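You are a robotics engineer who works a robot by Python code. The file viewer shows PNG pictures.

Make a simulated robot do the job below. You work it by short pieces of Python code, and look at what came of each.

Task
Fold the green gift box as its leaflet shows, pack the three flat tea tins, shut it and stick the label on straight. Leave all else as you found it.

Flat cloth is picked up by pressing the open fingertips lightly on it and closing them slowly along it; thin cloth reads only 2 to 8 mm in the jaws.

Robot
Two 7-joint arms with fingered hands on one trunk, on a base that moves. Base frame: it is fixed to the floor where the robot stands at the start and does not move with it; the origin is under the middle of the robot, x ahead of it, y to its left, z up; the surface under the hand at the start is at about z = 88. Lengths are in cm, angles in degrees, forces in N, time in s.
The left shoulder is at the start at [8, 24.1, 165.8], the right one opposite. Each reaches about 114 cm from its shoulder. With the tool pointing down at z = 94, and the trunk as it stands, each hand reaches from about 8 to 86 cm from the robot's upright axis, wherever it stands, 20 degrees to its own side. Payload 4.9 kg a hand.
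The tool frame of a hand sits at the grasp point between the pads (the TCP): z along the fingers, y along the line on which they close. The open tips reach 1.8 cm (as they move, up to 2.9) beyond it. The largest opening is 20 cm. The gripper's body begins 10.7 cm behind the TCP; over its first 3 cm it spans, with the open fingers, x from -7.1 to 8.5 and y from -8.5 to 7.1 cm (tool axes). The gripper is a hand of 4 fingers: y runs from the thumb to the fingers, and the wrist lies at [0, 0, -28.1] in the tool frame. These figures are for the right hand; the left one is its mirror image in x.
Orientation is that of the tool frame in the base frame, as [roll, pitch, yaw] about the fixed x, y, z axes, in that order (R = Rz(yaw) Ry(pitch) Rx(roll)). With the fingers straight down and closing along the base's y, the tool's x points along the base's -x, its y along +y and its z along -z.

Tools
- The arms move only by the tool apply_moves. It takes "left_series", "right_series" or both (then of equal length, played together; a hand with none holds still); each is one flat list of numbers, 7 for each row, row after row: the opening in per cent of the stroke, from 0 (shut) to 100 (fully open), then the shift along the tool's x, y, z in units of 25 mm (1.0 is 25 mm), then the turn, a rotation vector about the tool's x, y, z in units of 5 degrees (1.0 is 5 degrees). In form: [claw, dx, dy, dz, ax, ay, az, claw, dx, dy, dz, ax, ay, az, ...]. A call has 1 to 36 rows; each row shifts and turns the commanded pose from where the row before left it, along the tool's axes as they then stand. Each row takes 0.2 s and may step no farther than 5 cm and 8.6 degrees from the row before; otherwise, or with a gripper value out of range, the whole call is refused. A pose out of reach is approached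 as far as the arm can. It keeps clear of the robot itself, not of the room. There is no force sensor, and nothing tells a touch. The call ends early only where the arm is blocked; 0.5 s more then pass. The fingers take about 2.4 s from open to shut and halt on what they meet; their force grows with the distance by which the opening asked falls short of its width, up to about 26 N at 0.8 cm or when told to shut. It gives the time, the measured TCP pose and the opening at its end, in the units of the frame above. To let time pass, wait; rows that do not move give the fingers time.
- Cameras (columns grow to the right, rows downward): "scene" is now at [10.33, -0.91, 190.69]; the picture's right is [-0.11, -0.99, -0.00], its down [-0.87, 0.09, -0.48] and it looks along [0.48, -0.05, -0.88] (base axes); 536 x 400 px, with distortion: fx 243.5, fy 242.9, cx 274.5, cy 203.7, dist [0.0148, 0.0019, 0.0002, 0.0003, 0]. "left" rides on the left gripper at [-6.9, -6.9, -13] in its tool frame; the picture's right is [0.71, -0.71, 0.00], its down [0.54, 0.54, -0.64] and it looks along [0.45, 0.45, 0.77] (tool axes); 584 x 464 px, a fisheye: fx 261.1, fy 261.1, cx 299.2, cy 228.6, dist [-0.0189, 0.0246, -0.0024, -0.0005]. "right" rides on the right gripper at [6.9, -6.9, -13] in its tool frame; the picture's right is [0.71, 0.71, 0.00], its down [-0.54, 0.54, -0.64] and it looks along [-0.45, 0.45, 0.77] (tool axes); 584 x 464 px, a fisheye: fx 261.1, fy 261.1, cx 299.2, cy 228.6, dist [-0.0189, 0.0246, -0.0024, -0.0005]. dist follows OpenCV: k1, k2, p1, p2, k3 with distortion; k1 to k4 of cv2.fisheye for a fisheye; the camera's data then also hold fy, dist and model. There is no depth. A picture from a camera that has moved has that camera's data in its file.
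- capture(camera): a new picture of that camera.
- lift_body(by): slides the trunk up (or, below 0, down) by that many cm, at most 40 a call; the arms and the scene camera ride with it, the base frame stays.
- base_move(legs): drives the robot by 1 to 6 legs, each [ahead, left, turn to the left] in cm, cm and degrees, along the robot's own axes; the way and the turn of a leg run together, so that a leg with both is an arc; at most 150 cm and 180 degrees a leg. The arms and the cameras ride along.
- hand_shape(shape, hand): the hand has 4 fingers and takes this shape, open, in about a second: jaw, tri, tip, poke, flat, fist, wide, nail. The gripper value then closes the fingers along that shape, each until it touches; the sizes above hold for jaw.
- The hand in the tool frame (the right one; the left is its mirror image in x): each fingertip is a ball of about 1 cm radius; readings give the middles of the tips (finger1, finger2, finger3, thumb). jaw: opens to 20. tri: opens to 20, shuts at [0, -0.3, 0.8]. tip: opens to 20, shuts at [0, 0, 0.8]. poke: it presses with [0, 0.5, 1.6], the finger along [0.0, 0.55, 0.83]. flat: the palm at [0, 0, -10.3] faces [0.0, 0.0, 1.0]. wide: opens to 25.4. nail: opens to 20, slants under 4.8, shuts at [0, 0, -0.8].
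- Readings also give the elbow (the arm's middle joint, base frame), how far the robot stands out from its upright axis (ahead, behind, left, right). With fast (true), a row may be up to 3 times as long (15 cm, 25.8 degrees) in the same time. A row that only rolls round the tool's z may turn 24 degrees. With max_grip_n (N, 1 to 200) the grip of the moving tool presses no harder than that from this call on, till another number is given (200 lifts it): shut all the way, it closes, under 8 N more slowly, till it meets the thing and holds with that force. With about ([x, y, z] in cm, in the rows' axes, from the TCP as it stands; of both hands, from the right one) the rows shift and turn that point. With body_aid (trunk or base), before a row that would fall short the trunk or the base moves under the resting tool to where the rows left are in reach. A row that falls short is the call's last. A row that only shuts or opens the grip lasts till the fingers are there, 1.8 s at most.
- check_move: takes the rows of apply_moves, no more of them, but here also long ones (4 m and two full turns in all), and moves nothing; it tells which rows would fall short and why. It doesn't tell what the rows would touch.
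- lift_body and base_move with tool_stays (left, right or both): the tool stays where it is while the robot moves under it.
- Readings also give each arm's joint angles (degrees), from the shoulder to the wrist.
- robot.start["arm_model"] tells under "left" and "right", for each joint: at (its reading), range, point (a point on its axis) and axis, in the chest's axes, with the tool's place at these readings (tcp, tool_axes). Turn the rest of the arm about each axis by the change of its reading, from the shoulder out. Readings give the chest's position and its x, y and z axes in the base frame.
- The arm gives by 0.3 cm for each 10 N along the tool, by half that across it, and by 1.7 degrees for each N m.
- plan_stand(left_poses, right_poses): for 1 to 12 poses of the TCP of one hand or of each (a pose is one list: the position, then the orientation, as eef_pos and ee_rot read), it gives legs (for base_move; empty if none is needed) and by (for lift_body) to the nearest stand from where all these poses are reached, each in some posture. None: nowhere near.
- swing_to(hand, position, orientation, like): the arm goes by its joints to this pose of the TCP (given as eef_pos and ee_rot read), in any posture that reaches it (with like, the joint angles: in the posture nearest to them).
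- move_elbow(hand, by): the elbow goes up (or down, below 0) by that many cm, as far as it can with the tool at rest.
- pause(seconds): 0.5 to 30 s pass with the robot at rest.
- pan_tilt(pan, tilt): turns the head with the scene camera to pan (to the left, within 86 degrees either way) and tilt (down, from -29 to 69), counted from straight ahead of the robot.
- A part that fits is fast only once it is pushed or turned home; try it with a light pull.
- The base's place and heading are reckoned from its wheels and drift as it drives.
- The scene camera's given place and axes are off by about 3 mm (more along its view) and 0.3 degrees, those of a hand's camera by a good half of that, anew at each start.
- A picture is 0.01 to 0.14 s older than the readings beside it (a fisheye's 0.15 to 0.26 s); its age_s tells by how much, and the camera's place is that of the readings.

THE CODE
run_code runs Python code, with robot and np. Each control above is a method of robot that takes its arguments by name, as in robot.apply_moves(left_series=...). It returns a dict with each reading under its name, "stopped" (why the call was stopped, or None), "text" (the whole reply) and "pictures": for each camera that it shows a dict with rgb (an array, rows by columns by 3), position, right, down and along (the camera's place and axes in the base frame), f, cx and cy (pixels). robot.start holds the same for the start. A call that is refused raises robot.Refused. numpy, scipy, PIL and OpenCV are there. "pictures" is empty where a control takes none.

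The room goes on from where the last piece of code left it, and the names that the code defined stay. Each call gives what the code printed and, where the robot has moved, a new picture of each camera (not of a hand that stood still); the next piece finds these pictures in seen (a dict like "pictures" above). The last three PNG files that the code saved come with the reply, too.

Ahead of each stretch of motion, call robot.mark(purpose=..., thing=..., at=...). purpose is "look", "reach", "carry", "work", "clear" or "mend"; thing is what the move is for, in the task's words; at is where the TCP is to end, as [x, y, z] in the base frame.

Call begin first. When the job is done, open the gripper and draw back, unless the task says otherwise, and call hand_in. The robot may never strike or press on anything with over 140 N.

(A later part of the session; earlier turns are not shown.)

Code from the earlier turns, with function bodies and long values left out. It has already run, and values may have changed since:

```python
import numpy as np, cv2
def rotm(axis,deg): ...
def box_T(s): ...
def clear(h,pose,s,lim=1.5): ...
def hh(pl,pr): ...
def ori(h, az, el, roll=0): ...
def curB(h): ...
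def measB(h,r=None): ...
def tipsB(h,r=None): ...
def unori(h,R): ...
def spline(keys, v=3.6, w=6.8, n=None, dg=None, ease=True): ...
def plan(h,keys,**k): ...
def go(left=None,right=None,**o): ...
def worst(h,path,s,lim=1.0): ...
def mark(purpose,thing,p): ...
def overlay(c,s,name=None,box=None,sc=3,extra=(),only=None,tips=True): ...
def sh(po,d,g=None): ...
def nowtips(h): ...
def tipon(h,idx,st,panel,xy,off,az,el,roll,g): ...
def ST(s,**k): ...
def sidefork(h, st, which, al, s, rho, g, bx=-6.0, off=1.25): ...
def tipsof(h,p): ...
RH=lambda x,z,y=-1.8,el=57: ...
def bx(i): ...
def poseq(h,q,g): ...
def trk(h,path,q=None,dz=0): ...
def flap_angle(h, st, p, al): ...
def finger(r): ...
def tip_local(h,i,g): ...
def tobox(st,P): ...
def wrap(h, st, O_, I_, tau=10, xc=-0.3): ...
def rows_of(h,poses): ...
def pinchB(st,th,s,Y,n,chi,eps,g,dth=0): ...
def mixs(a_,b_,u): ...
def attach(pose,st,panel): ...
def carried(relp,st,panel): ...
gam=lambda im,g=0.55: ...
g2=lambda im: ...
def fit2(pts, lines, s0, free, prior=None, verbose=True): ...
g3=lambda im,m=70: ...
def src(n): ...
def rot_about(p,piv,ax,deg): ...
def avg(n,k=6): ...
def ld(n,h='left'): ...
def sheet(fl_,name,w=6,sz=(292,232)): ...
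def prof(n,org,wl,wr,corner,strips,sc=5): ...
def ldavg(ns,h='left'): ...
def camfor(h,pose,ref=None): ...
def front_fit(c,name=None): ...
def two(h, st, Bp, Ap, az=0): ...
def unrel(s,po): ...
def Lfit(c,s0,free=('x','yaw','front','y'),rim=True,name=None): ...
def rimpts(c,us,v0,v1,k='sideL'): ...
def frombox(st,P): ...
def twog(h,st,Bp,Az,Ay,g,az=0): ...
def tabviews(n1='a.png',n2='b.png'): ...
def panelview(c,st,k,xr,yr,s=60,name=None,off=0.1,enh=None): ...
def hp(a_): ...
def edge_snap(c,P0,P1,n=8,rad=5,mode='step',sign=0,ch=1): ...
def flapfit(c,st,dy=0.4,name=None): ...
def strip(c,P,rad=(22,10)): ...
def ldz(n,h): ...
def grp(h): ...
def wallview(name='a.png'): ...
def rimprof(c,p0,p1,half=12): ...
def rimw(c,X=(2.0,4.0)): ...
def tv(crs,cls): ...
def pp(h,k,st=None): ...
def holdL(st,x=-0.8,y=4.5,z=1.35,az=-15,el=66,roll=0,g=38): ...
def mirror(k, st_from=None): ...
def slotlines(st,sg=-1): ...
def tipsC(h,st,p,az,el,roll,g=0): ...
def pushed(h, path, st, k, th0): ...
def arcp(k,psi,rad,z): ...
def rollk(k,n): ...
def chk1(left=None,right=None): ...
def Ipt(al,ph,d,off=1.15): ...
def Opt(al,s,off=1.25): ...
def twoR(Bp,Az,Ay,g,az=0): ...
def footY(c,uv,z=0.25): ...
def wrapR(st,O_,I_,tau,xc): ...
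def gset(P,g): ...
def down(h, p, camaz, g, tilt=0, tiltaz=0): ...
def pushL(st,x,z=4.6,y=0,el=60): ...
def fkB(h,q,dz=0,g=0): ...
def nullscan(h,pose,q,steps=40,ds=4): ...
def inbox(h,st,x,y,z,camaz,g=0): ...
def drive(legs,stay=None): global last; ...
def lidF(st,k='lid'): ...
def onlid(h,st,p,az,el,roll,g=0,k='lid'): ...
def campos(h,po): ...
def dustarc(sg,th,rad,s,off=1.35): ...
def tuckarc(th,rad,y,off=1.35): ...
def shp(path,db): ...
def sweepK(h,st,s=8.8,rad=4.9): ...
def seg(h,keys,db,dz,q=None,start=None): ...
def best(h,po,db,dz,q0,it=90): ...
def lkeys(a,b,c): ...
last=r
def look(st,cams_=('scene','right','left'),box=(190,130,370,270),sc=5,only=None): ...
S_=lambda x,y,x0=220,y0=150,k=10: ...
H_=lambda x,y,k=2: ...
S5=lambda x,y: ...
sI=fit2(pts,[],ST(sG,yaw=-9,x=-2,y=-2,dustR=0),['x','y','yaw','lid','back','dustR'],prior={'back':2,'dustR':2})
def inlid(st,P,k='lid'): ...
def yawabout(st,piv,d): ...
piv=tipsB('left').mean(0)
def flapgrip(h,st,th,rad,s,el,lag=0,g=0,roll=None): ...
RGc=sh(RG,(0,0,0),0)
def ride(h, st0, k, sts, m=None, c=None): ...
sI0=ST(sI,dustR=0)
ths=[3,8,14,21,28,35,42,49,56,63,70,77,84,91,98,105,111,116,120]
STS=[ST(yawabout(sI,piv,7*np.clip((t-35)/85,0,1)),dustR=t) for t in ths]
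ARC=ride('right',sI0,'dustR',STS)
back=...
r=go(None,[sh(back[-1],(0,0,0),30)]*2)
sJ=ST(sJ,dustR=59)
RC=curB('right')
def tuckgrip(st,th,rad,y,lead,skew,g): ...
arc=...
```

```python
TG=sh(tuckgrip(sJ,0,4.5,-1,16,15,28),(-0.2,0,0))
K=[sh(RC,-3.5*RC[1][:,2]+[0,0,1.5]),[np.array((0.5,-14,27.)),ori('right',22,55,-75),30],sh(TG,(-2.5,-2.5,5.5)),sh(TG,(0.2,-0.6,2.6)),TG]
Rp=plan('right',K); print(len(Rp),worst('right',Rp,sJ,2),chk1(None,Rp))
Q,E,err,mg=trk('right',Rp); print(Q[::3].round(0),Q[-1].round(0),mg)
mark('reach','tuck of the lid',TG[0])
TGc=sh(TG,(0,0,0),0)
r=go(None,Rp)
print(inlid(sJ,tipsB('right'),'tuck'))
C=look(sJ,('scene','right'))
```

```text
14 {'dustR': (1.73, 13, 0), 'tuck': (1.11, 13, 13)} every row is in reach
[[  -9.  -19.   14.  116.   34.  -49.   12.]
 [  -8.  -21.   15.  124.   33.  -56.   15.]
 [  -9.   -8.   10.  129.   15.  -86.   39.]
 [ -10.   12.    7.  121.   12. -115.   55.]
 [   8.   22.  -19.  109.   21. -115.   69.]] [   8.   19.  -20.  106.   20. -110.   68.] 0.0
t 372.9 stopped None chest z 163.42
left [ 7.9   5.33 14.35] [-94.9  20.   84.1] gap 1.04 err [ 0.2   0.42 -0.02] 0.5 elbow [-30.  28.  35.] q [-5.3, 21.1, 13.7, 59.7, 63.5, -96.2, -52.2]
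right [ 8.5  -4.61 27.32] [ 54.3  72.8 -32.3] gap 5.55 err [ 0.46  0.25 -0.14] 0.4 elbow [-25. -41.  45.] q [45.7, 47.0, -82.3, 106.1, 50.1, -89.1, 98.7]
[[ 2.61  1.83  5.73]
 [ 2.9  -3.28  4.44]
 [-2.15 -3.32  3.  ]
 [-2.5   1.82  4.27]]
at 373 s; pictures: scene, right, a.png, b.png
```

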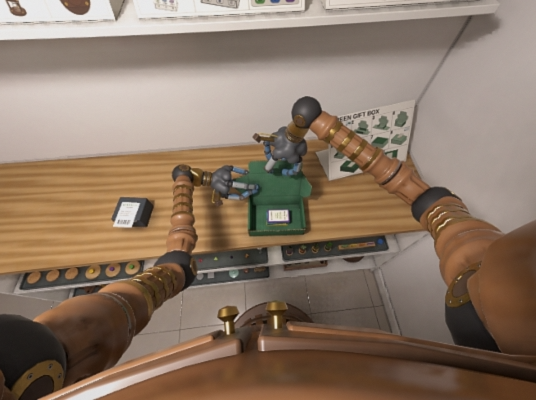

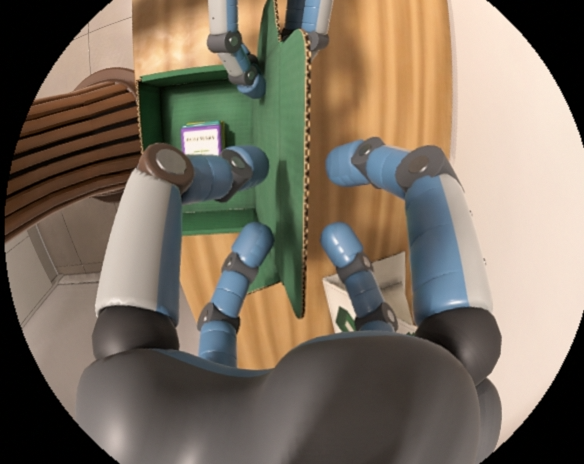

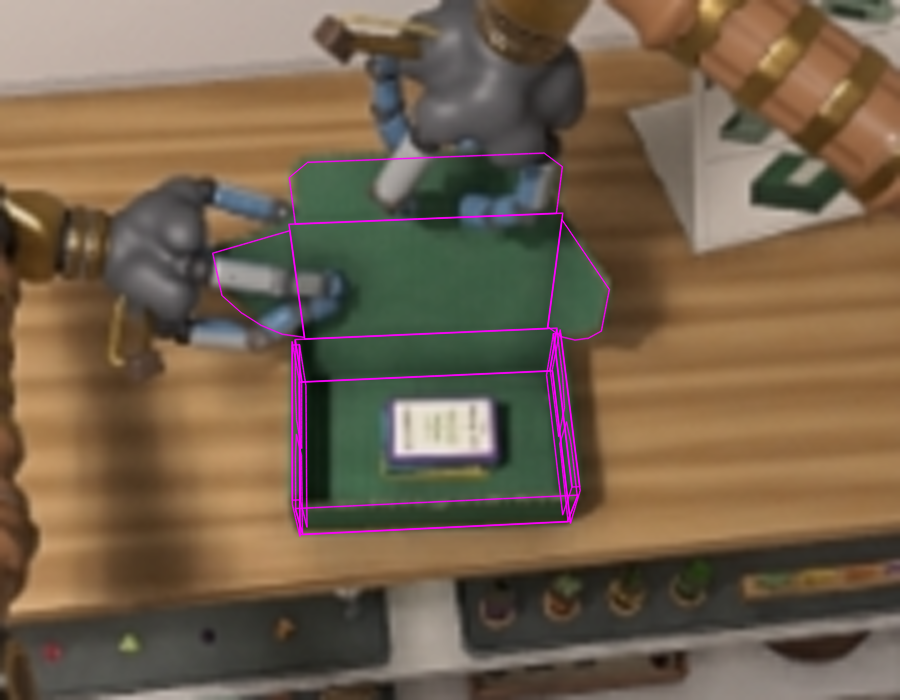

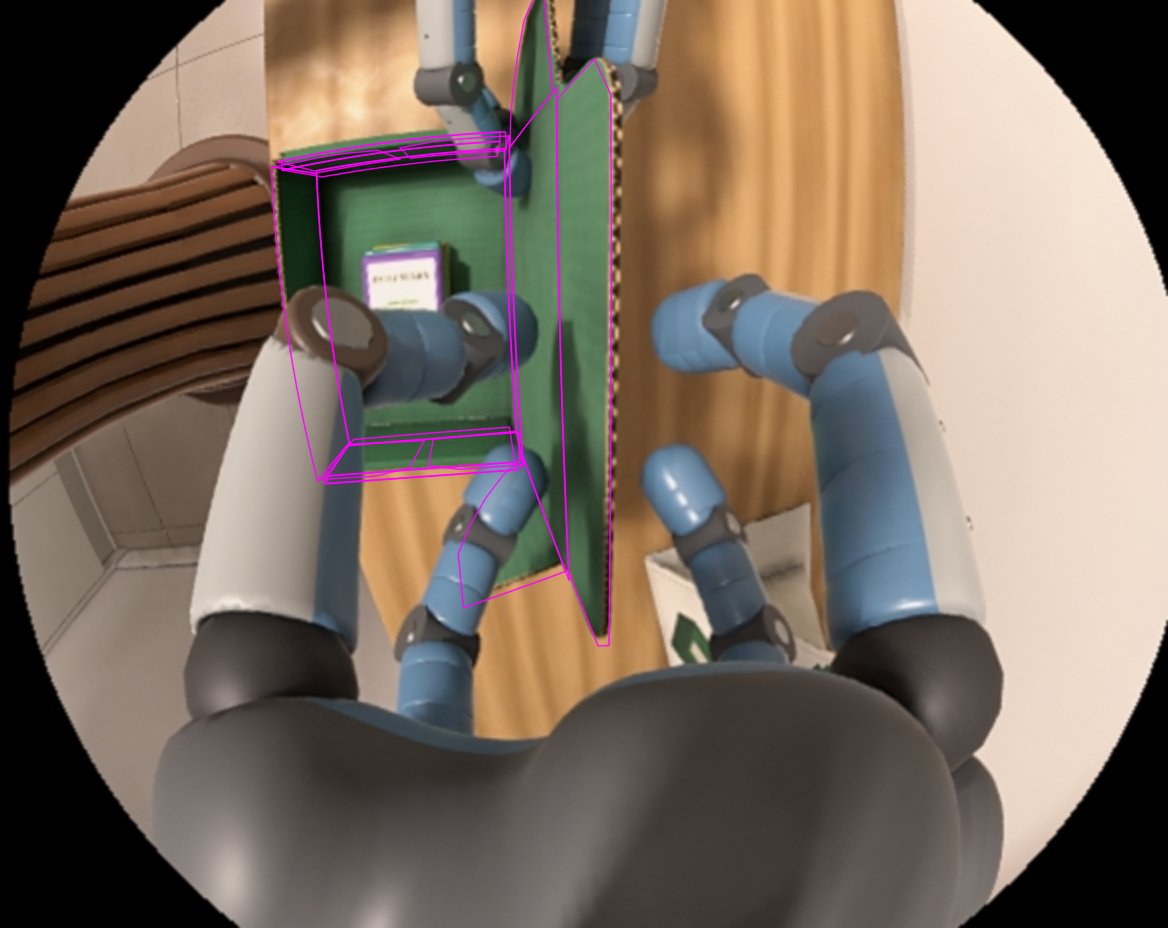

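```python
r=go(None,[TGc]*3)
T_=inlid(sJ,tipsB('right'),'tuck'); print(T_,T_.mean(0),r['right_fingertips'])
def tuckarcpath(st0,ths,leadchg):
    P=ride('right',st0,'tuck',[ST(st0,tuck=t) for t in ths]); ax=rotm((0,0,1),st0['yaw'])@[0,1,0]
    return [rot_about(p,p[0]+0.7*p[1][:,2],ax,l) for p,l in zip(P,leadchg)]
ths=np.array([3,8,14,21,28,35,42,49,56,63,70,77,84,91,97,102,105.])
TA=tuckarcpath(ST(sJ,tuck=0),ths,28*ths/105)
print([unori('right',p[1]).round(0) for p in TA[::4]])
Q,E,err,mg=trk('right',TA); print(Q[::3].round(0),Q[-1].round(0),E[-1].round(0),err,mg,chk1(None,TA))
```

```text
t 375.8 stopped None chest z 163.44
left [ 7.9   5.3  14.22] [-94.6  20.   84.2] gap 1.04 err [ 0.19  0.39 -0.15] 0.6 elbow [-30.  28.  35.] q [-5.3, 21.1, 13.7, 59.7, 63.5, -96.2, -52.1]
right [ 8.48 -4.5  27.21] [ 55.6  72.9 -31.2] gap 0.88 err [ 0.44  0.36 -0.25] 0.5 elbow [-25. -40.  45.] q [45.6, 47.0, -82.3, 105.9, 50.4, -89.2, 98.6]
[[ 0.89  0.01  4.74]
 [ 0.95 -1.37  4.36]
 [-0.84 -1.31  3.94]
 [-0.61  0.23  4.35]] [ 0.0975 -0.61    4.3475] [[1.02, 0.05, 0.7], [-0.02, 1.03, 0.71], [-1.26, -0.32, 0.66], [0.08, -1.2, 0.73]]
[array([ 49.,  71., -38.]), array([ 24.,  57., -66.]), array([ 15.,  38., -78.]), array([ 11.,  19., -85.]), array([ 11.,   4., -89.])]
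[[  46.   47.  -82.  106.   50.  -89.   99.]
 [  53.   44.  -89.  114.   39.  -85.   99.]
 [  65.   39. -104.  123.   19.  -76.   99.]
 [  78.   38. -122.  125.   -4.  -63.  104.]
 [  89.   36. -137.  121.  -32.  -49.  115.]
 [  99.   32. -147.  111.  -66.  -38.  136.]] [  95.   32. -147.  106.  -80.  -41.  149.] [-51. -40.  36.] 0.03598076826980898 0.0 every row is in reach
at 376 s; pictures: scene, right
```

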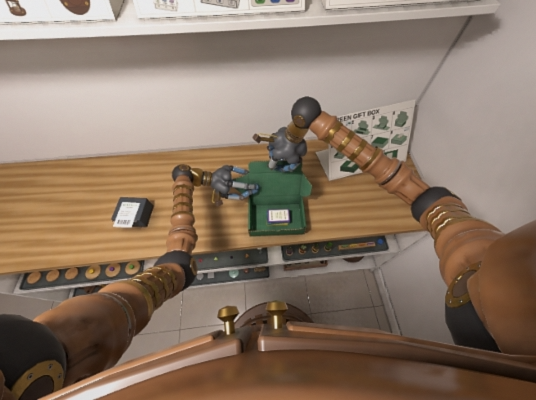

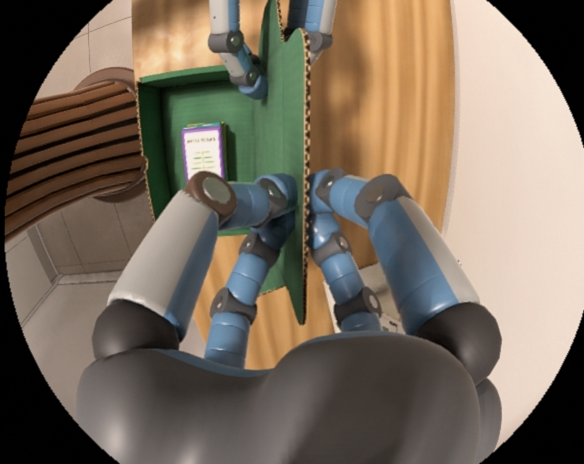

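```python
mark('work','tuck of the lid',TA[-1][0])
r=go(None,TA[:10])
C=look(ST(sJ,tuck=63))
print(r['left_fingertips'],r['right_fingertips'])
```

```text
t 378.3 stopped None chest z 163.5
left [ 7.87  5.17 14.37] [-94.7  19.8  84.4] gap 1.03 err [0.16 0.26 0.  ] 0.8 elbow [-30.  28.  35.] q [-5.2, 21.3, 13.7, 59.0, 63.5, -96.1, -52.7]
right [ 3.76 -4.25 25.74] [ 13.7  33.3 -79.8] gap 0.89 err [0.39 0.25 0.26] 0.1 elbow [-43. -43.  39.] q [79.6, 37.5, -126.7, 124.5, -13.1, -59.0, 108.2]
[[-1.37, -0.05, 0.39], [0.09, 0.99, 0.59], [0.98, -0.03, 0.59], [0.0, -1.06, 0.68]] [[1.02, 0.05, 0.7], [0.11, 1.0, 0.69], [-1.09, -0.24, 0.59], [-0.01, -1.09, 0.6]]
at 378 s; pictures: scene, right, a.png, b.png, c.png
```

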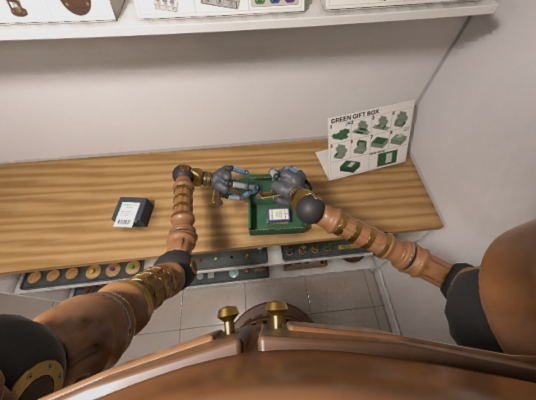

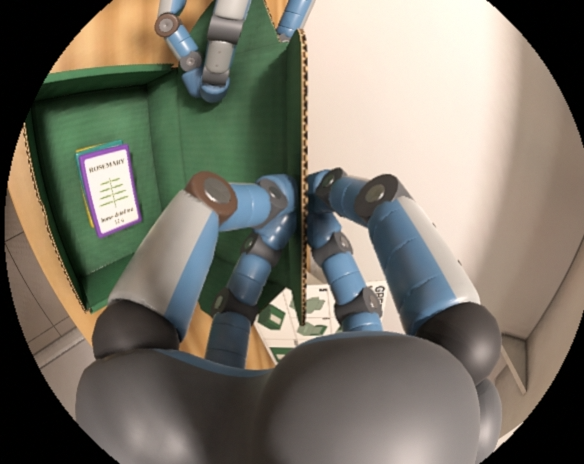

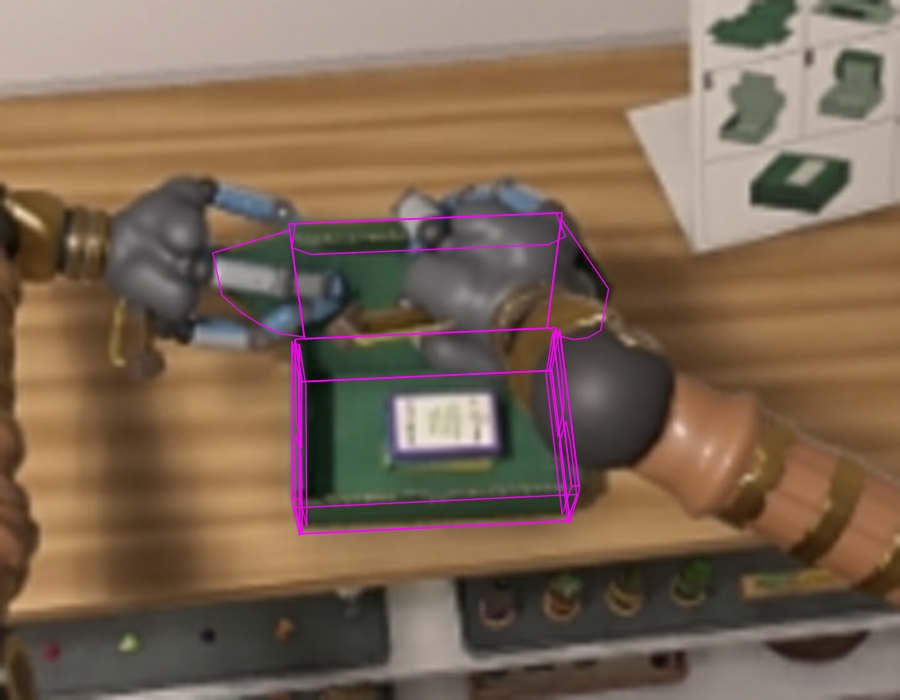

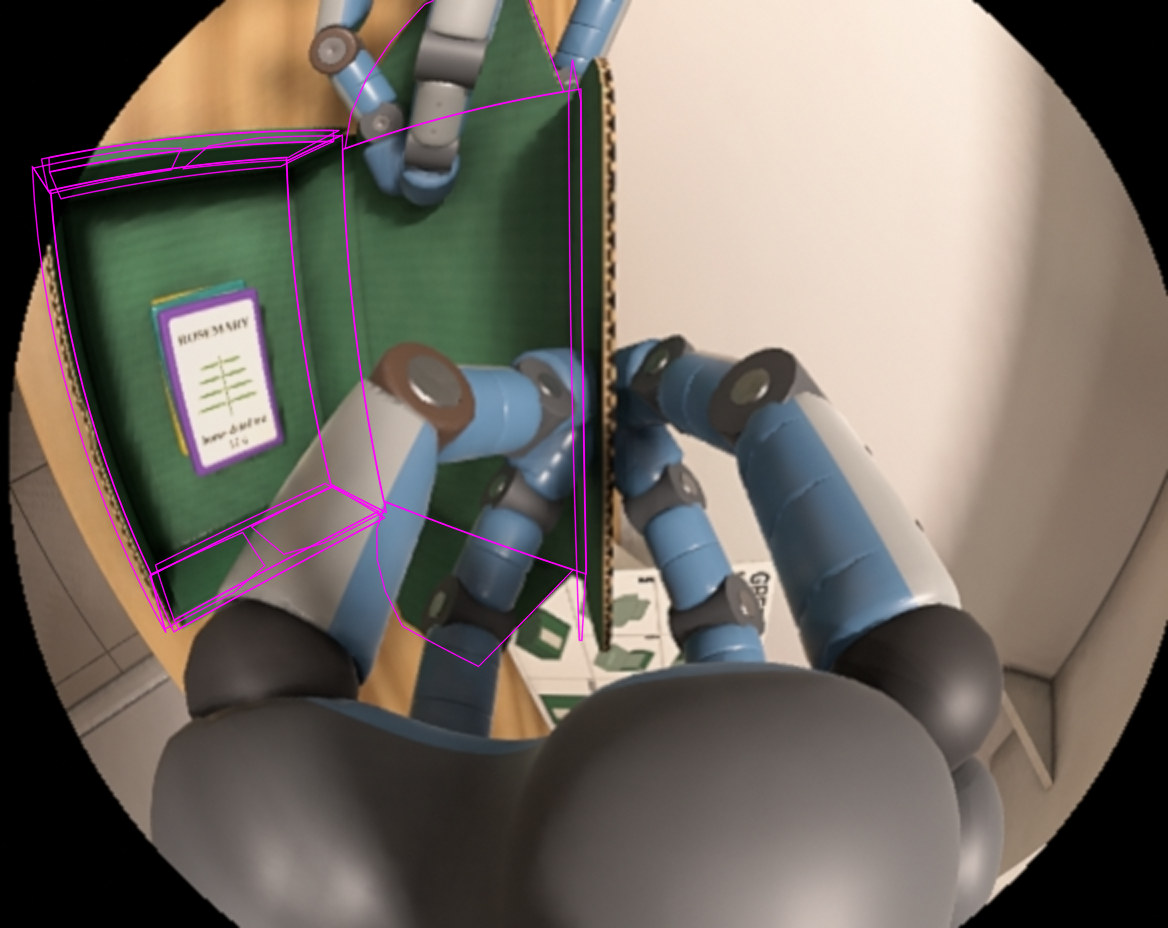

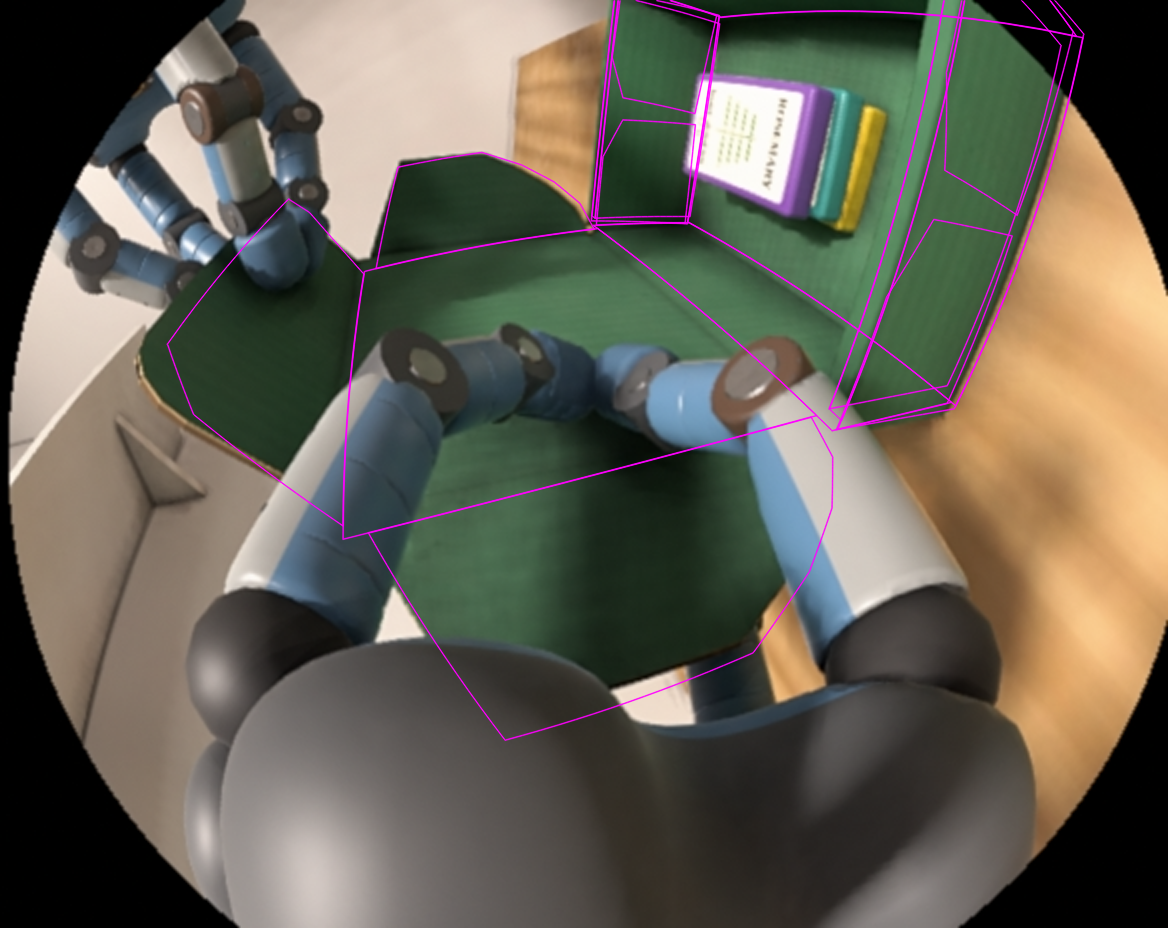

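```python
cs,cr,cl=C['scene'],C['right'],C['left']
pts=[(cs,S5(305,526),'front',(-7.6,11.65)),(cr,H_(357,137),'lid',(14.85,10.8)),
(cl,H_(400,160),'dustR',(26.8,-17.2)),(cl,H_(482,153),'dustR',(21.4,-17.2)),(cl,H_(590,230),'lid',(14.85,-10.8)),(cl,H_(357,260),'tuck',(29.85,-10.3)),(cl,H_(140,360),'tuck',(36.5,8.8)),(cl,H_(943,413),'back',(7.6,11.65))]
lines=[(cr,H_(610,150),'tuck',(36.5,8.8),(36.5,-8.8)),(cr,H_(606,600),'tuck',(36.5,8.8),(36.5,-8.8)),(cr,H_(60,330),'front',(-15,11.65),(-15,-11.65)),(cr,H_(130,560),'front',(-15,11.65),(-15,-11.65)),
(cr,H_(368,300),'lid',(14.85,10.8),(14.85,-10.8)),(cr,H_(310,350),'back',(7.6,10.8),(7.6,-10.8)),(cl,H_(352,330),'lid',(29.85,10.8),(29.85,-10.8)),(cl,H_(680,297),'lid',(14.85,10.8),(14.85,-10.8))]
sK=fit2(pts,lines,ST(sJ,tuck=55),['x','y','yaw','lid','back','tuck','pitch'],prior={'back':2,'pitch':1})
for n,f in zip(('right','left'),'ab'): overlay(C[n],sK,f+'.png',sc=2)
print(inlid(sK,tipsB('right'),'tuck').mean(0),inlid(sK,tipsB('left')).mean(0))
```

```text
{'x': -1.4, 'y': -2.9, 'yaw': -5.3, 'lid': 0.7, 'back': 84.8, 'tuck': 50.6, 'pitch': -1.3}
[-0.8, 0.3, -1.5, 6.9, -0.4, -0.3, 0.7, -1.6, 1.9, 1.3, 0.9, 2.3, -0.6, 0.9, -1.0, -0.4, -0.2, -0.8, -0.1, 0.9, -3.5, -0.1, 2.0, 3.9]
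[-0.045  -0.6225  4.3   ] [-0.0425  8.365   6.7225]
at 378 s; pictures: a.png, b.png
```

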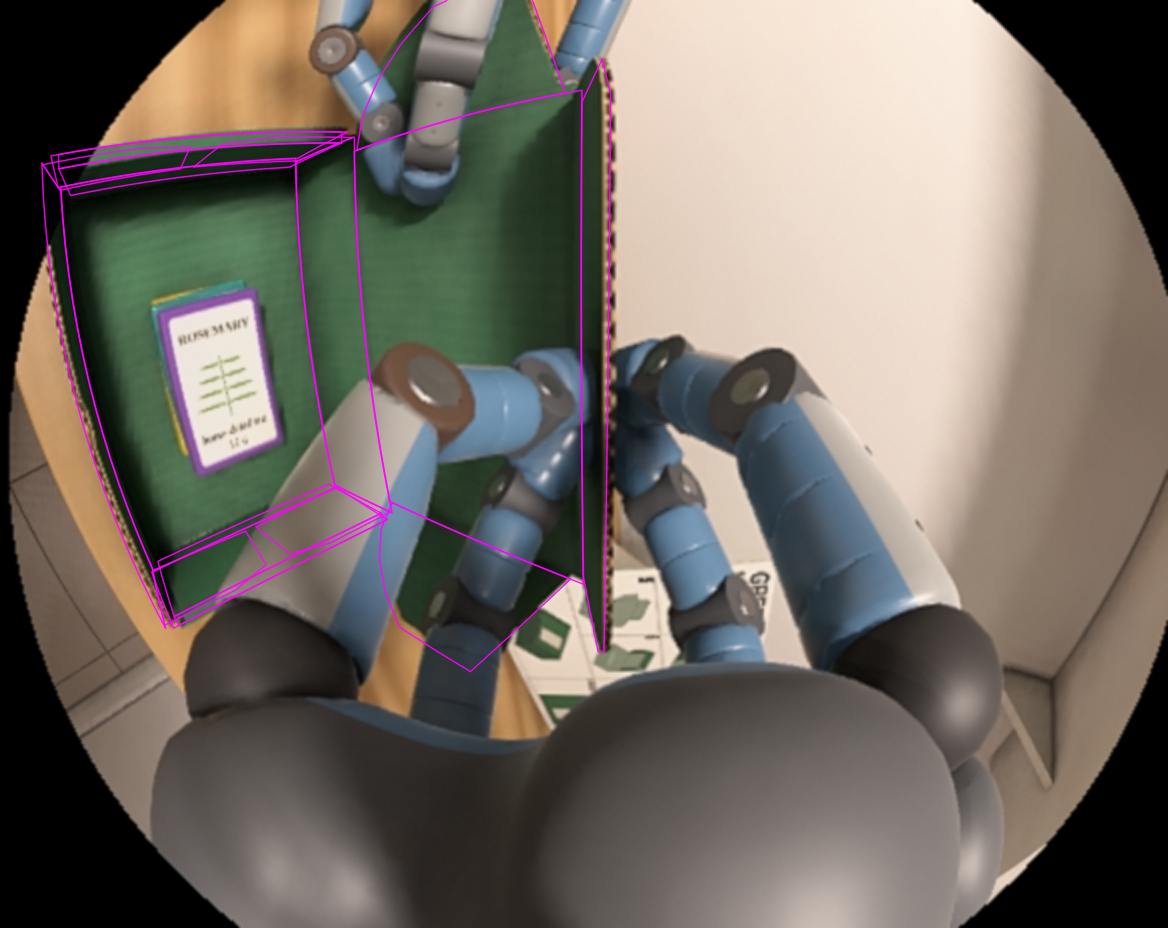

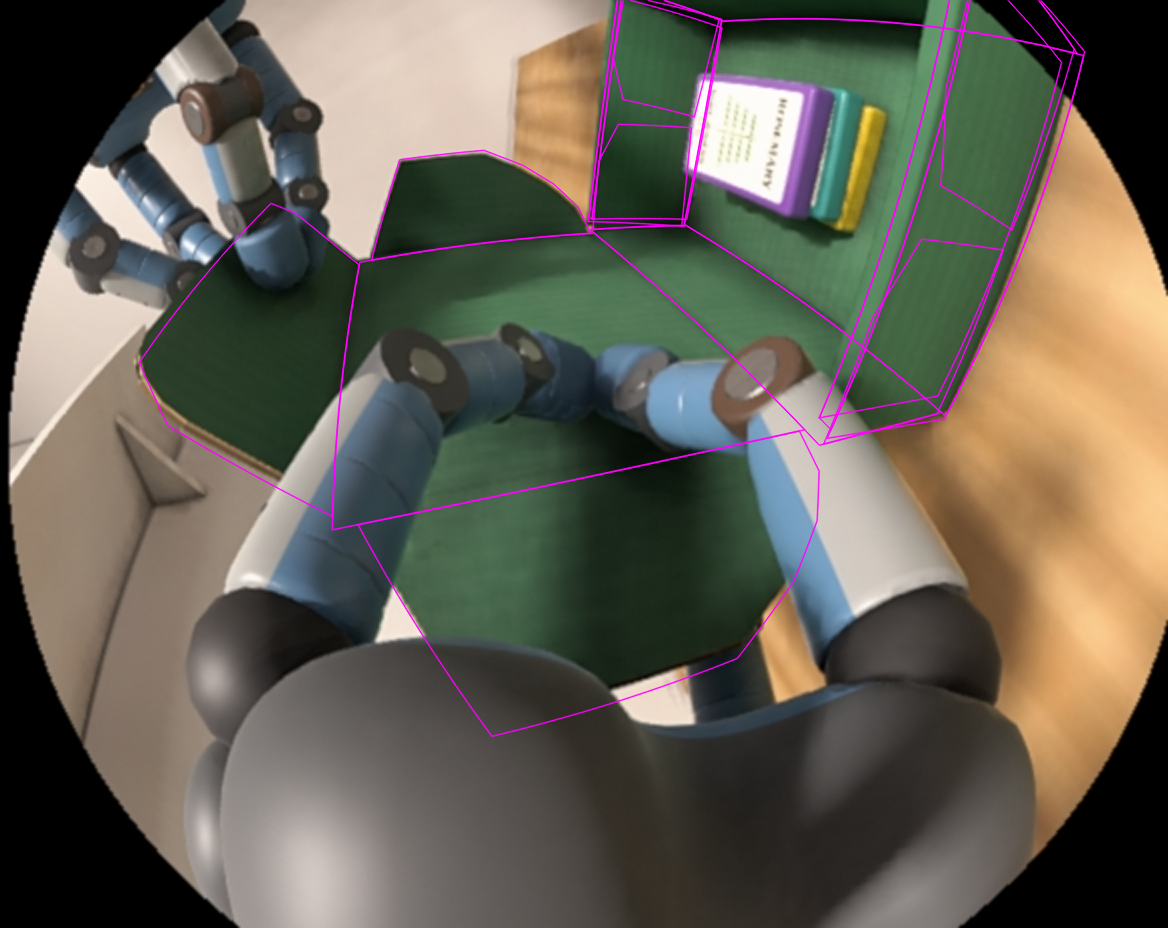

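```python
ths=np.array([55,61,68,75,82,89,95,101,105,107.])
TA2=tuckarcpath(sK,ths,25*(ths-50.6)/56.4)
thb=np.array([104,98,90,82,74,66,59,54,52.])
TB=tuckarcpath(sK,thb,25*(thb-50.6)/56.4+10*(107-thb)/55)
print(unori('right',TA2[-1][1]),unori('right',TB[-1][1]),chk1(None,TA2+TB),clear('left',curB('left'),ST(sK,tuck=107),3))
mark('work','tuck of the lid',TA2[-1][0])
r=go(None,TA2)
C=look(ST(sK,tuck=105),('right','left'))
```

```text
[ 10.4   3.3 -89.6] [ 16.1  42.  -75.8] every row is in reach {'lid': (-0.51, 13), 'tuck': (1.14, 33), 'dustL': (0.42, 11)}
t 380.9 stopped None chest z 163.44
left [ 7.99  5.2  14.34] [-94.6  20.   84.4] gap 1.03 err [ 0.28  0.29 -0.03] 0.7 elbow [-30.  28.  35.] q [-5.2, 21.5, 13.7, 58.9, 63.4, -96.1, -52.6]
right [ 2.6  -4.16 21.82] [ 10.1   2.1 -89.9] gap 0.79 err [0.36 0.23 0.57] 1.2 elbow [-47. -41.  37.] q [85.7, 34.6, -144.7, 104.5, -80.0, -48.7, 152.0]
at 381 s; pictures: scene, right, a.png, b.png
```

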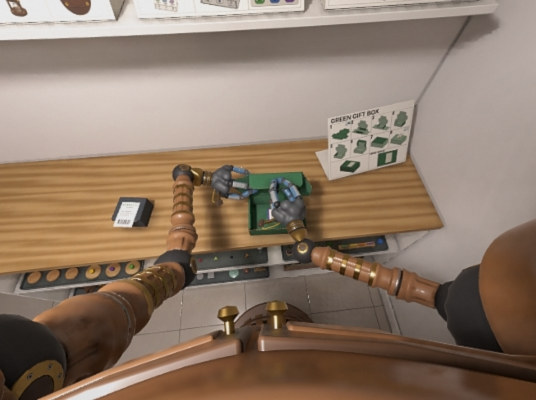

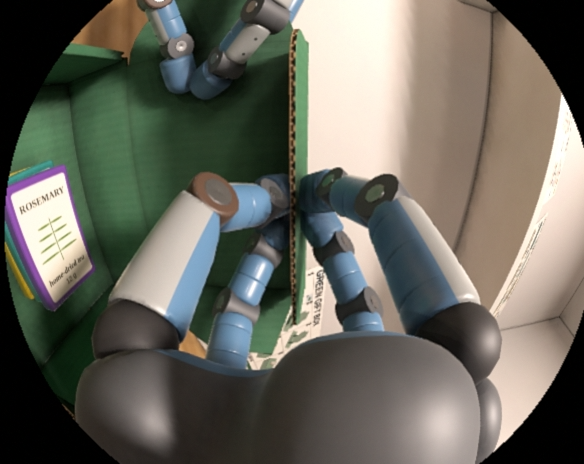

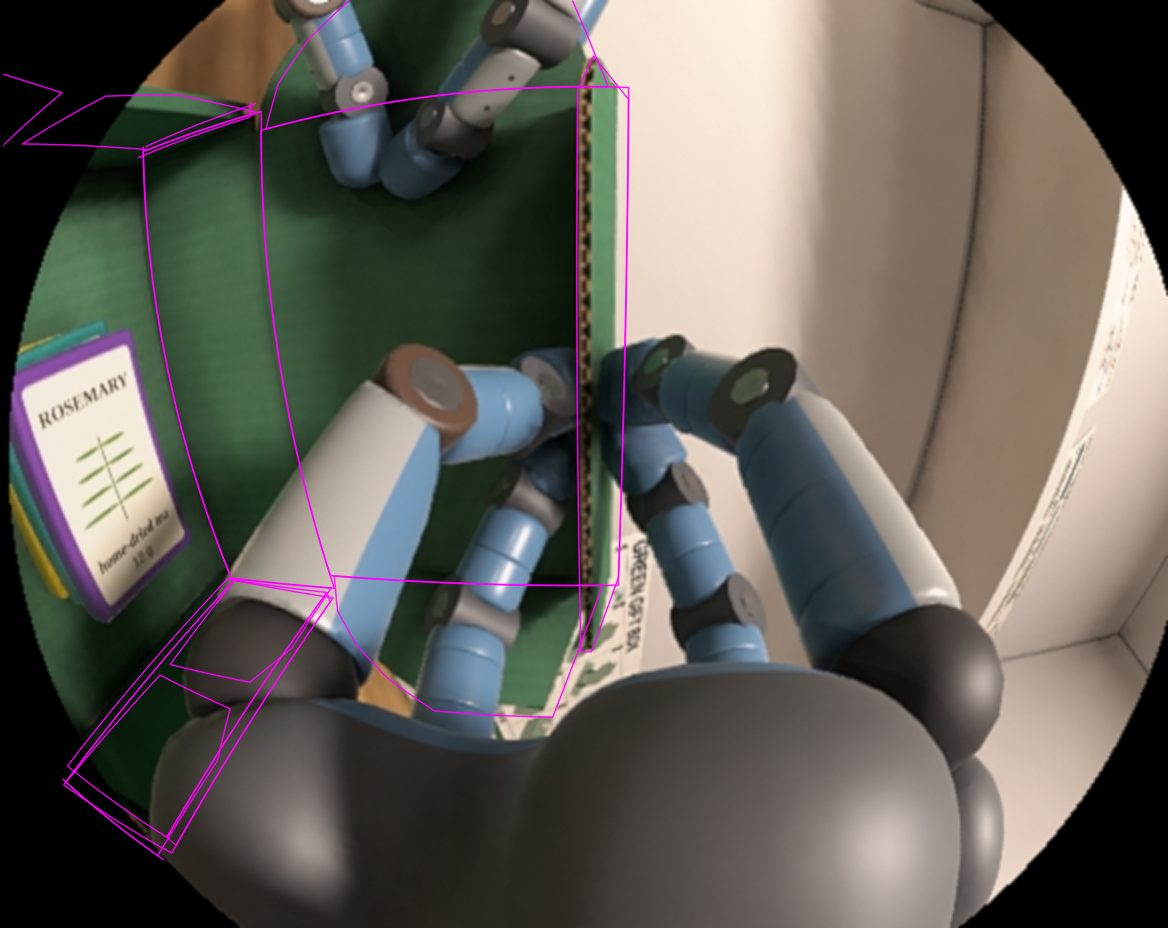

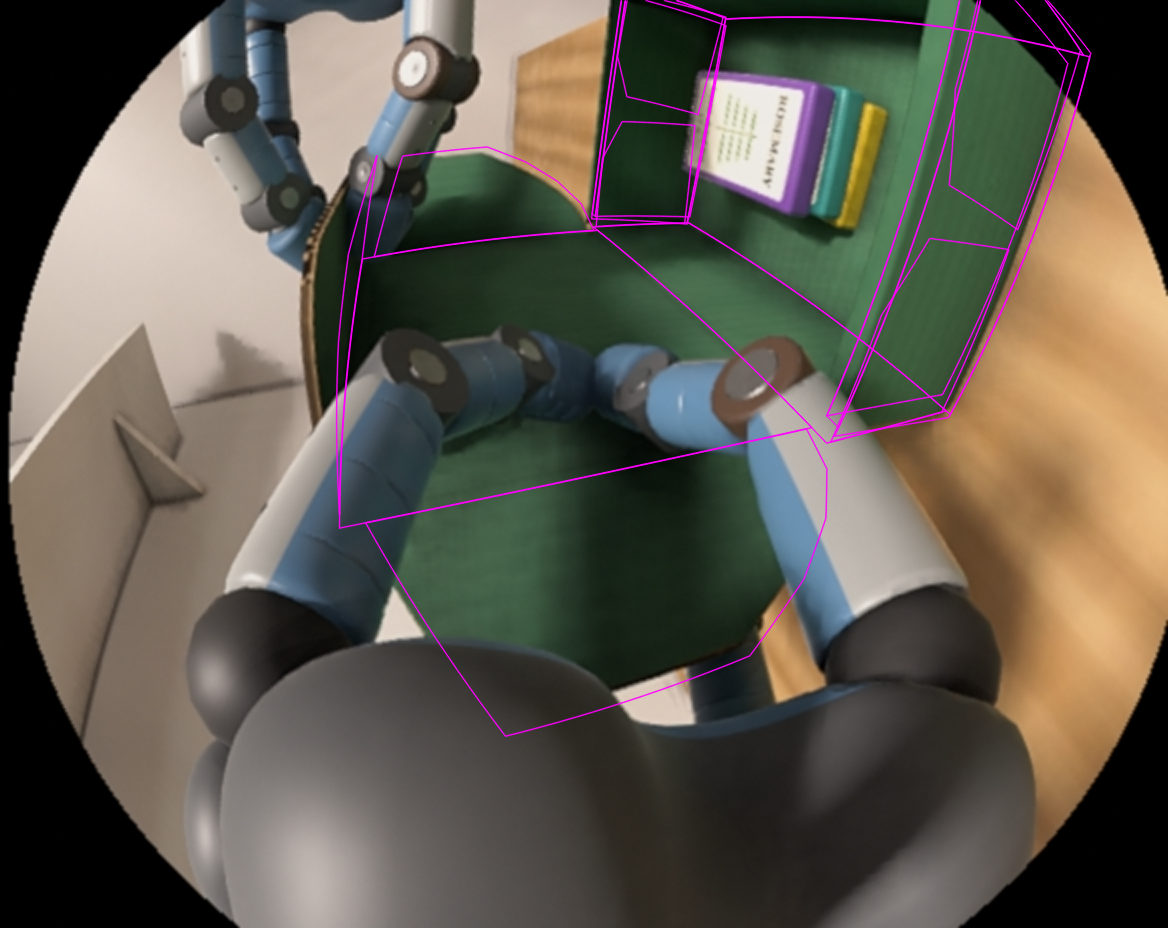

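```python
sK2=ST(sK,tuck=97)
print(inlid(sK2,tipsB('right'),'tuck').mean(0))
ths=np.array([102,106,108.]); TA3=tuckarcpath(sK2,ths,5*(ths-97)/11)
thb=np.array([104,97,89,81,73,65,58,53,50.]); TB=tuckarcpath(sK2,thb,np.interp(thb,[50,108],[-12,5]))
print(unori('right',TA3[-1][1]),unori('right',TB[-1][1]),chk1(None,TA3+TB))
r=go(None,TA3+[TA3[-1]]+TB)
mark('clear','tuck of the lid',TB[-1][0])
r=go(None,[sh(TB[-1],(0,0,0),30)]*2)
sK3=ST(sK,tuck=50,pitch=0,x=-1.6,back=86,lid=-2)
C=look(sK3)
```

```text
[-0.3425 -0.64    4.2075]
[ 10.4  -2.5 -91.2] [ 14.4  36.7 -78.4] every row is in reach
t 384.0 stopped None chest z 163.54
left [ 8.04  5.2  14.34] [-94.6  20.   84.4] gap 1.04 err [ 0.33  0.29 -0.03] 0.7 elbow [-30.  28.  35.] q [-5.3, 21.3, 13.7, 59.3, 63.5, -96.1, -52.5]
right [ 3.45 -4.13 24.99] [ 14.   36.8 -78.8] gap 0.86 err [0.25 0.35 0.1 ] 0.4 elbow [-41. -45.  40.] q [74.8, 40.5, -124.2, 124.7, -8.6, -62.3, 110.9]
t 386.1 stopped None chest z 163.54
left [ 8.02  5.21 14.33] [-94.7  20.   84.4] gap 1.03 err [ 0.31  0.3  -0.04] 0.7 elbow [-30.  28.  35.] q [-5.3, 21.3, 13.7, 59.3, 63.5, -96.1, -52.5]
right [ 3.59 -4.21 24.75] [ 14.   37.  -78.5] gap 5.97 err [ 0.4   0.27 -0.14] 0.5 elbow [-40. -45.  40.] q [74.6, 40.5, -124.0, 124.5, -8.3, -62.5, 111.0]
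at 386 s; pictures: scene, right, a.png, b.png, c.png
```

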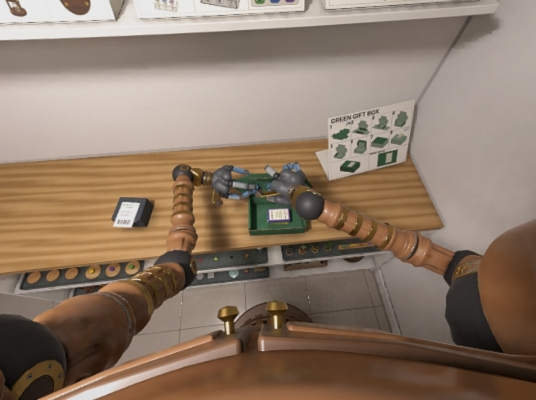

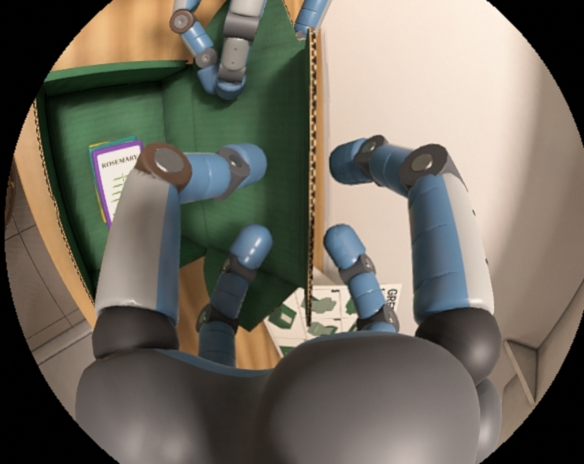

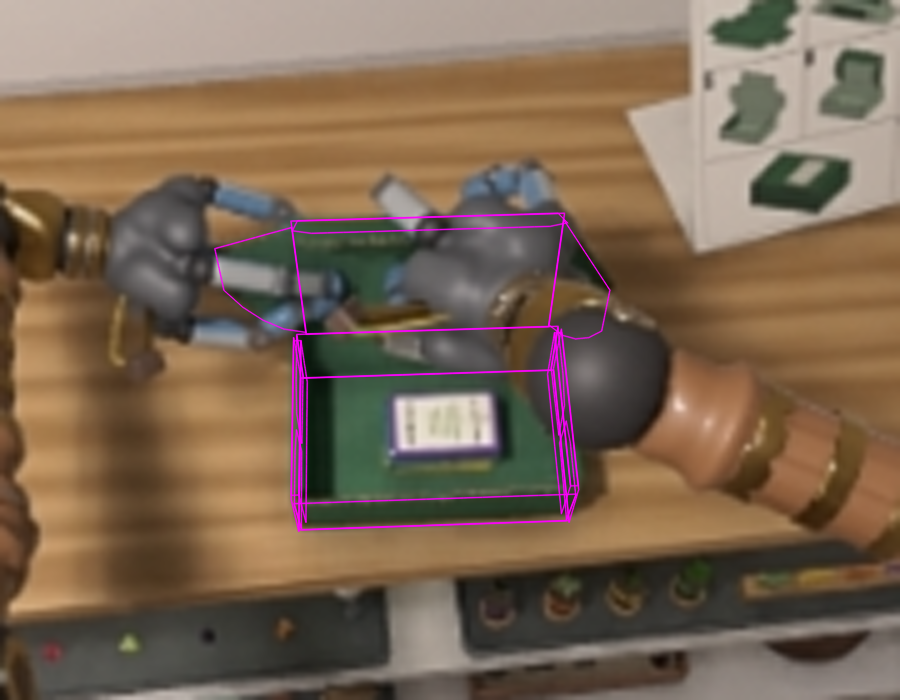

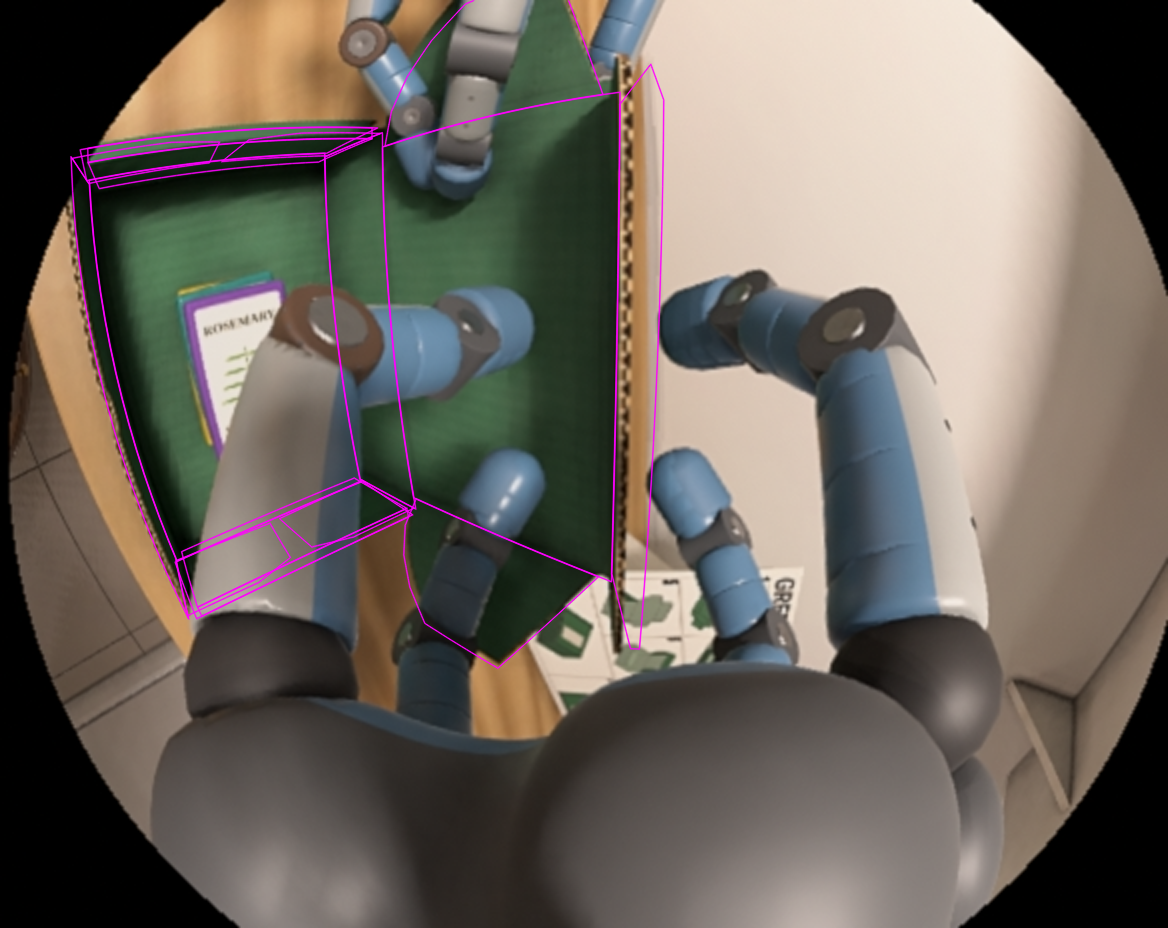

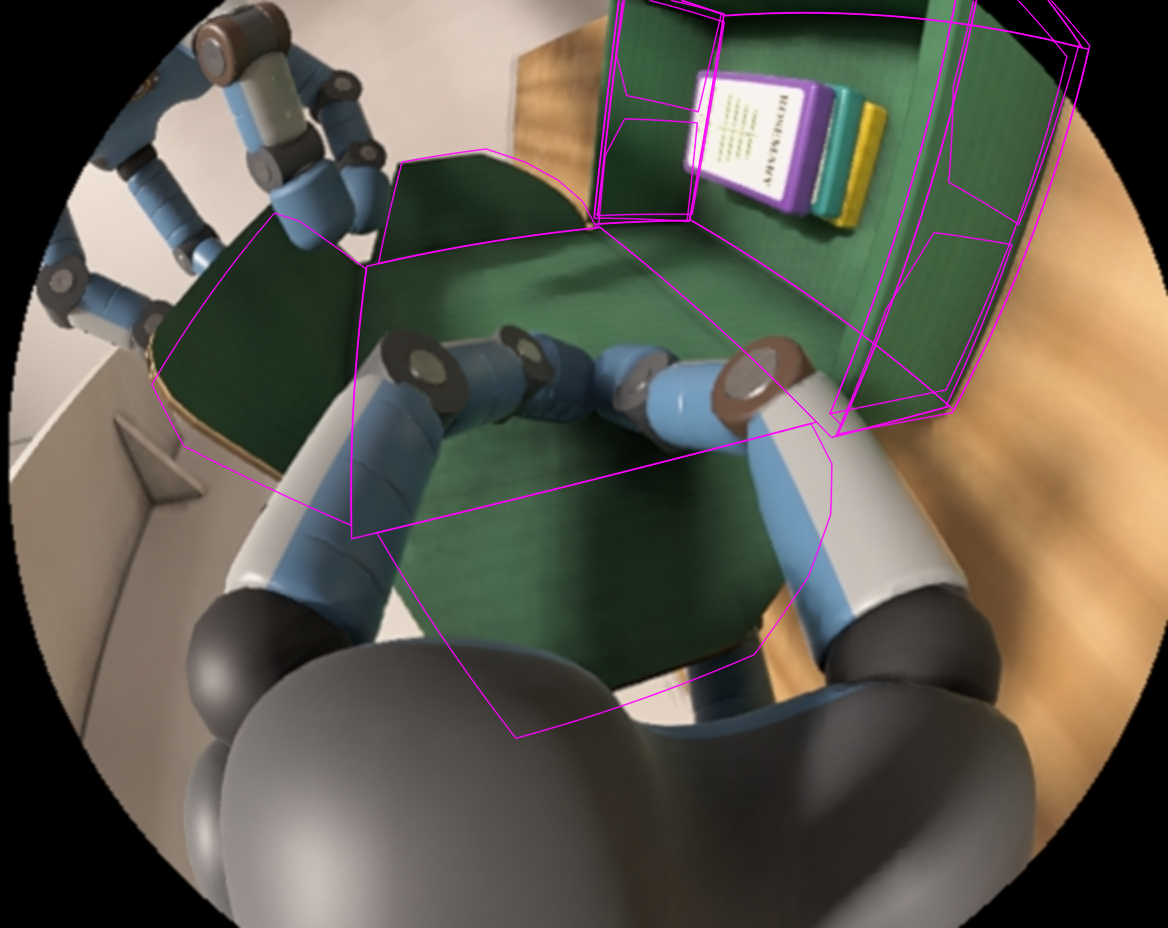

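```python
sL=ST(sK3,tuck=57,x=-1.35,y=-3.1,yaw=-4.8,back=85.5,lid=-1)
LC=curB('left'); RC=curB('right')
def sideP(h,st,p,g=0,az=90,el=22,st_or=None):
    # shut fingertips at p (lid frame); orientation fixed to the box, not the lid
    sg=1 if h=='left' else -1; M,o=lidF(st); R=rotm((0,0,1),(st_or or st)['yaw'])@ori(h,-sg*az,el,90*sg)
    return [o+M@np.array(p,float)-R@[0,0,0.8],R,g]
LH=sideP('left',sL,(0.35,19.2,10.2)); RH=sideP('right',sL,dustarc(-1,59,4.9,10.2,2.5),az=84)
LK=[sh(LC,(0,0,0),30),sh(onlid('left',sL,(0,14.5,8.6),-90,21,90,30),(0,0,0)),sideP('left',sL,(0.2,19.6,10.1),16),LH]
RK=[sh(RC,-3.8*RC[1][:,2]),[np.array((-2.5,-14,25.5)),ori('right',45,32,-85),16],sh(RH,(-0.8,-3,1.5),2),RH]
Lp=plan('left',LK[1:],v=2.6); Rp=plan('right',RK)
print(len(Lp),len(Rp),worst('right',Rp,sL,2),[clear('left',p,sL,1.5) for p in spline(LK,v=1.5)])
Q,E,err,mg=trk('right',Rp); print(Q[::3].round(0),Q[-1].round(0),E[-1].round(0),mg)
low=[sideP('right',ST(sL,lid=l),dustarc(-1,100,4.7,10.2,1.3),az=84) for l in range(0,56,5)]
Q2,E2,err,mg=trk('right',low,Q[-1]); print(Q2[::3].round(0),E2[-1].round(0),err,mg,chk1(None,Rp+low))
print(clear('right',low[-1],ST(sL,lid=55,dustR=100),2))
```

```text
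6 16 {'tuck': (0.82, 27, 0), 'dustR': (0.75, 13, 15)} [{'lid': (1.3, 13), 'dustL': (1.45, 13)}, {'lid': (1.41, 13), 'dustL': (1.4, 13)}, {}, {}, {}, {}, {'dustL': (1.5, 27)}, {'dustL': (1.29, 27)}, {'dustL': (1.43, 27)}, {'dustL': (0.7, 41)}]
[[  75.   40. -124.  124.   -8.  -62.  111.]
 [  80.   46. -130.  131.   -8.  -61.  112.]
 [  82.   64. -133.  129.   -2.  -34.  108.]
 [  79.   76. -135.  116.   -1.    1.  103.]
 [  70.   75. -133.   90.   -5.   39.   99.]
 [  64.   71. -132.   75.   -6.   51.   96.]] [  62.   70. -131.   75.   -6.   49.   96.] [-30. -54.  58.] 12.341822053349546
[[  62.   70. -131.   75.   -6.   49.   96.]
 [  64.   69. -133.   83.   -7.   42.   95.]
 [  66.   67. -135.   84.   -8.   41.   93.]
 [  67.   65. -136.   83.   -9.   41.   92.]
 [  67.   62. -137.   79.  -10.   43.   90.]] [-34. -53.  52.] 4.1223600049398087e-07 10.082738964037247 every row is in reach
{'lid': (1.74, 23), 'dustR': (-0.14, 27), 'earFR': (1.09, 55), 'sideR': (0.9, 54), 'rimR': (0.9, 54), 'inR': (0.92, 55)}
at 386 s; pictures: scene
```

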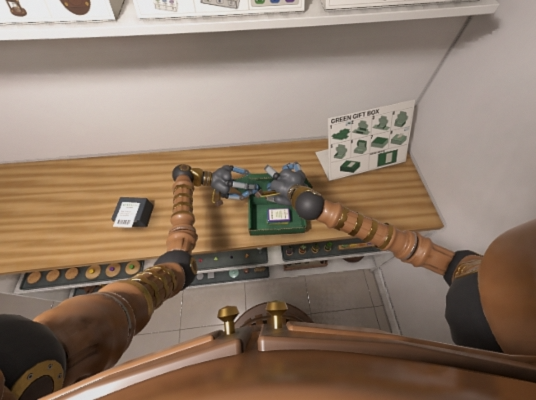

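```python
Lp=[LK[0]]*7+spline(LK,n=9)
print(len(Lp),len(Rp))
mark('reach','dust flaps',LH[0])
r=go(Lp+[LH]*3,Rp+[RH]*3)
C=look(sL)
print(inlid(sL,tipsB('left')),inlid(sL,tipsB('right')))
```

```text
16 16
t 391.1 stopped None chest z 163.51
left [ 9.91 16.21 17.48] [-94.6  22.   90.2] gap 0.0 err [ 0.13  0.24 -0.27] 0.2 elbow [-28.  32.  37.] q [4.8, 24.9, 13.8, 59.8, 59.2, -106.5, -59.0]
right [  3.75 -19.41  18.02] [ 79.   22.  -89.5] gap 0.0 err [ 0.3   0.36 -0.04] 0.6 elbow [-30. -54.  58.] q [62.6, 70.3, -131.5, 76.9, -5.9, 47.8, 96.1]
[[-0.43 18.96 10.63]
 [ 1.2  18.96 10.75]
 [ 1.38 19.58  9.15]
 [-0.2  19.47  9.1 ]] [[ -3.33 -14.68  10.77]
 [ -2.   -14.85  10.83]
 [ -1.95 -15.34   9.53]
 [ -3.13 -15.22   9.61]]
at 391 s; pictures: scene, right, left, a.png, b.png, c.png
```

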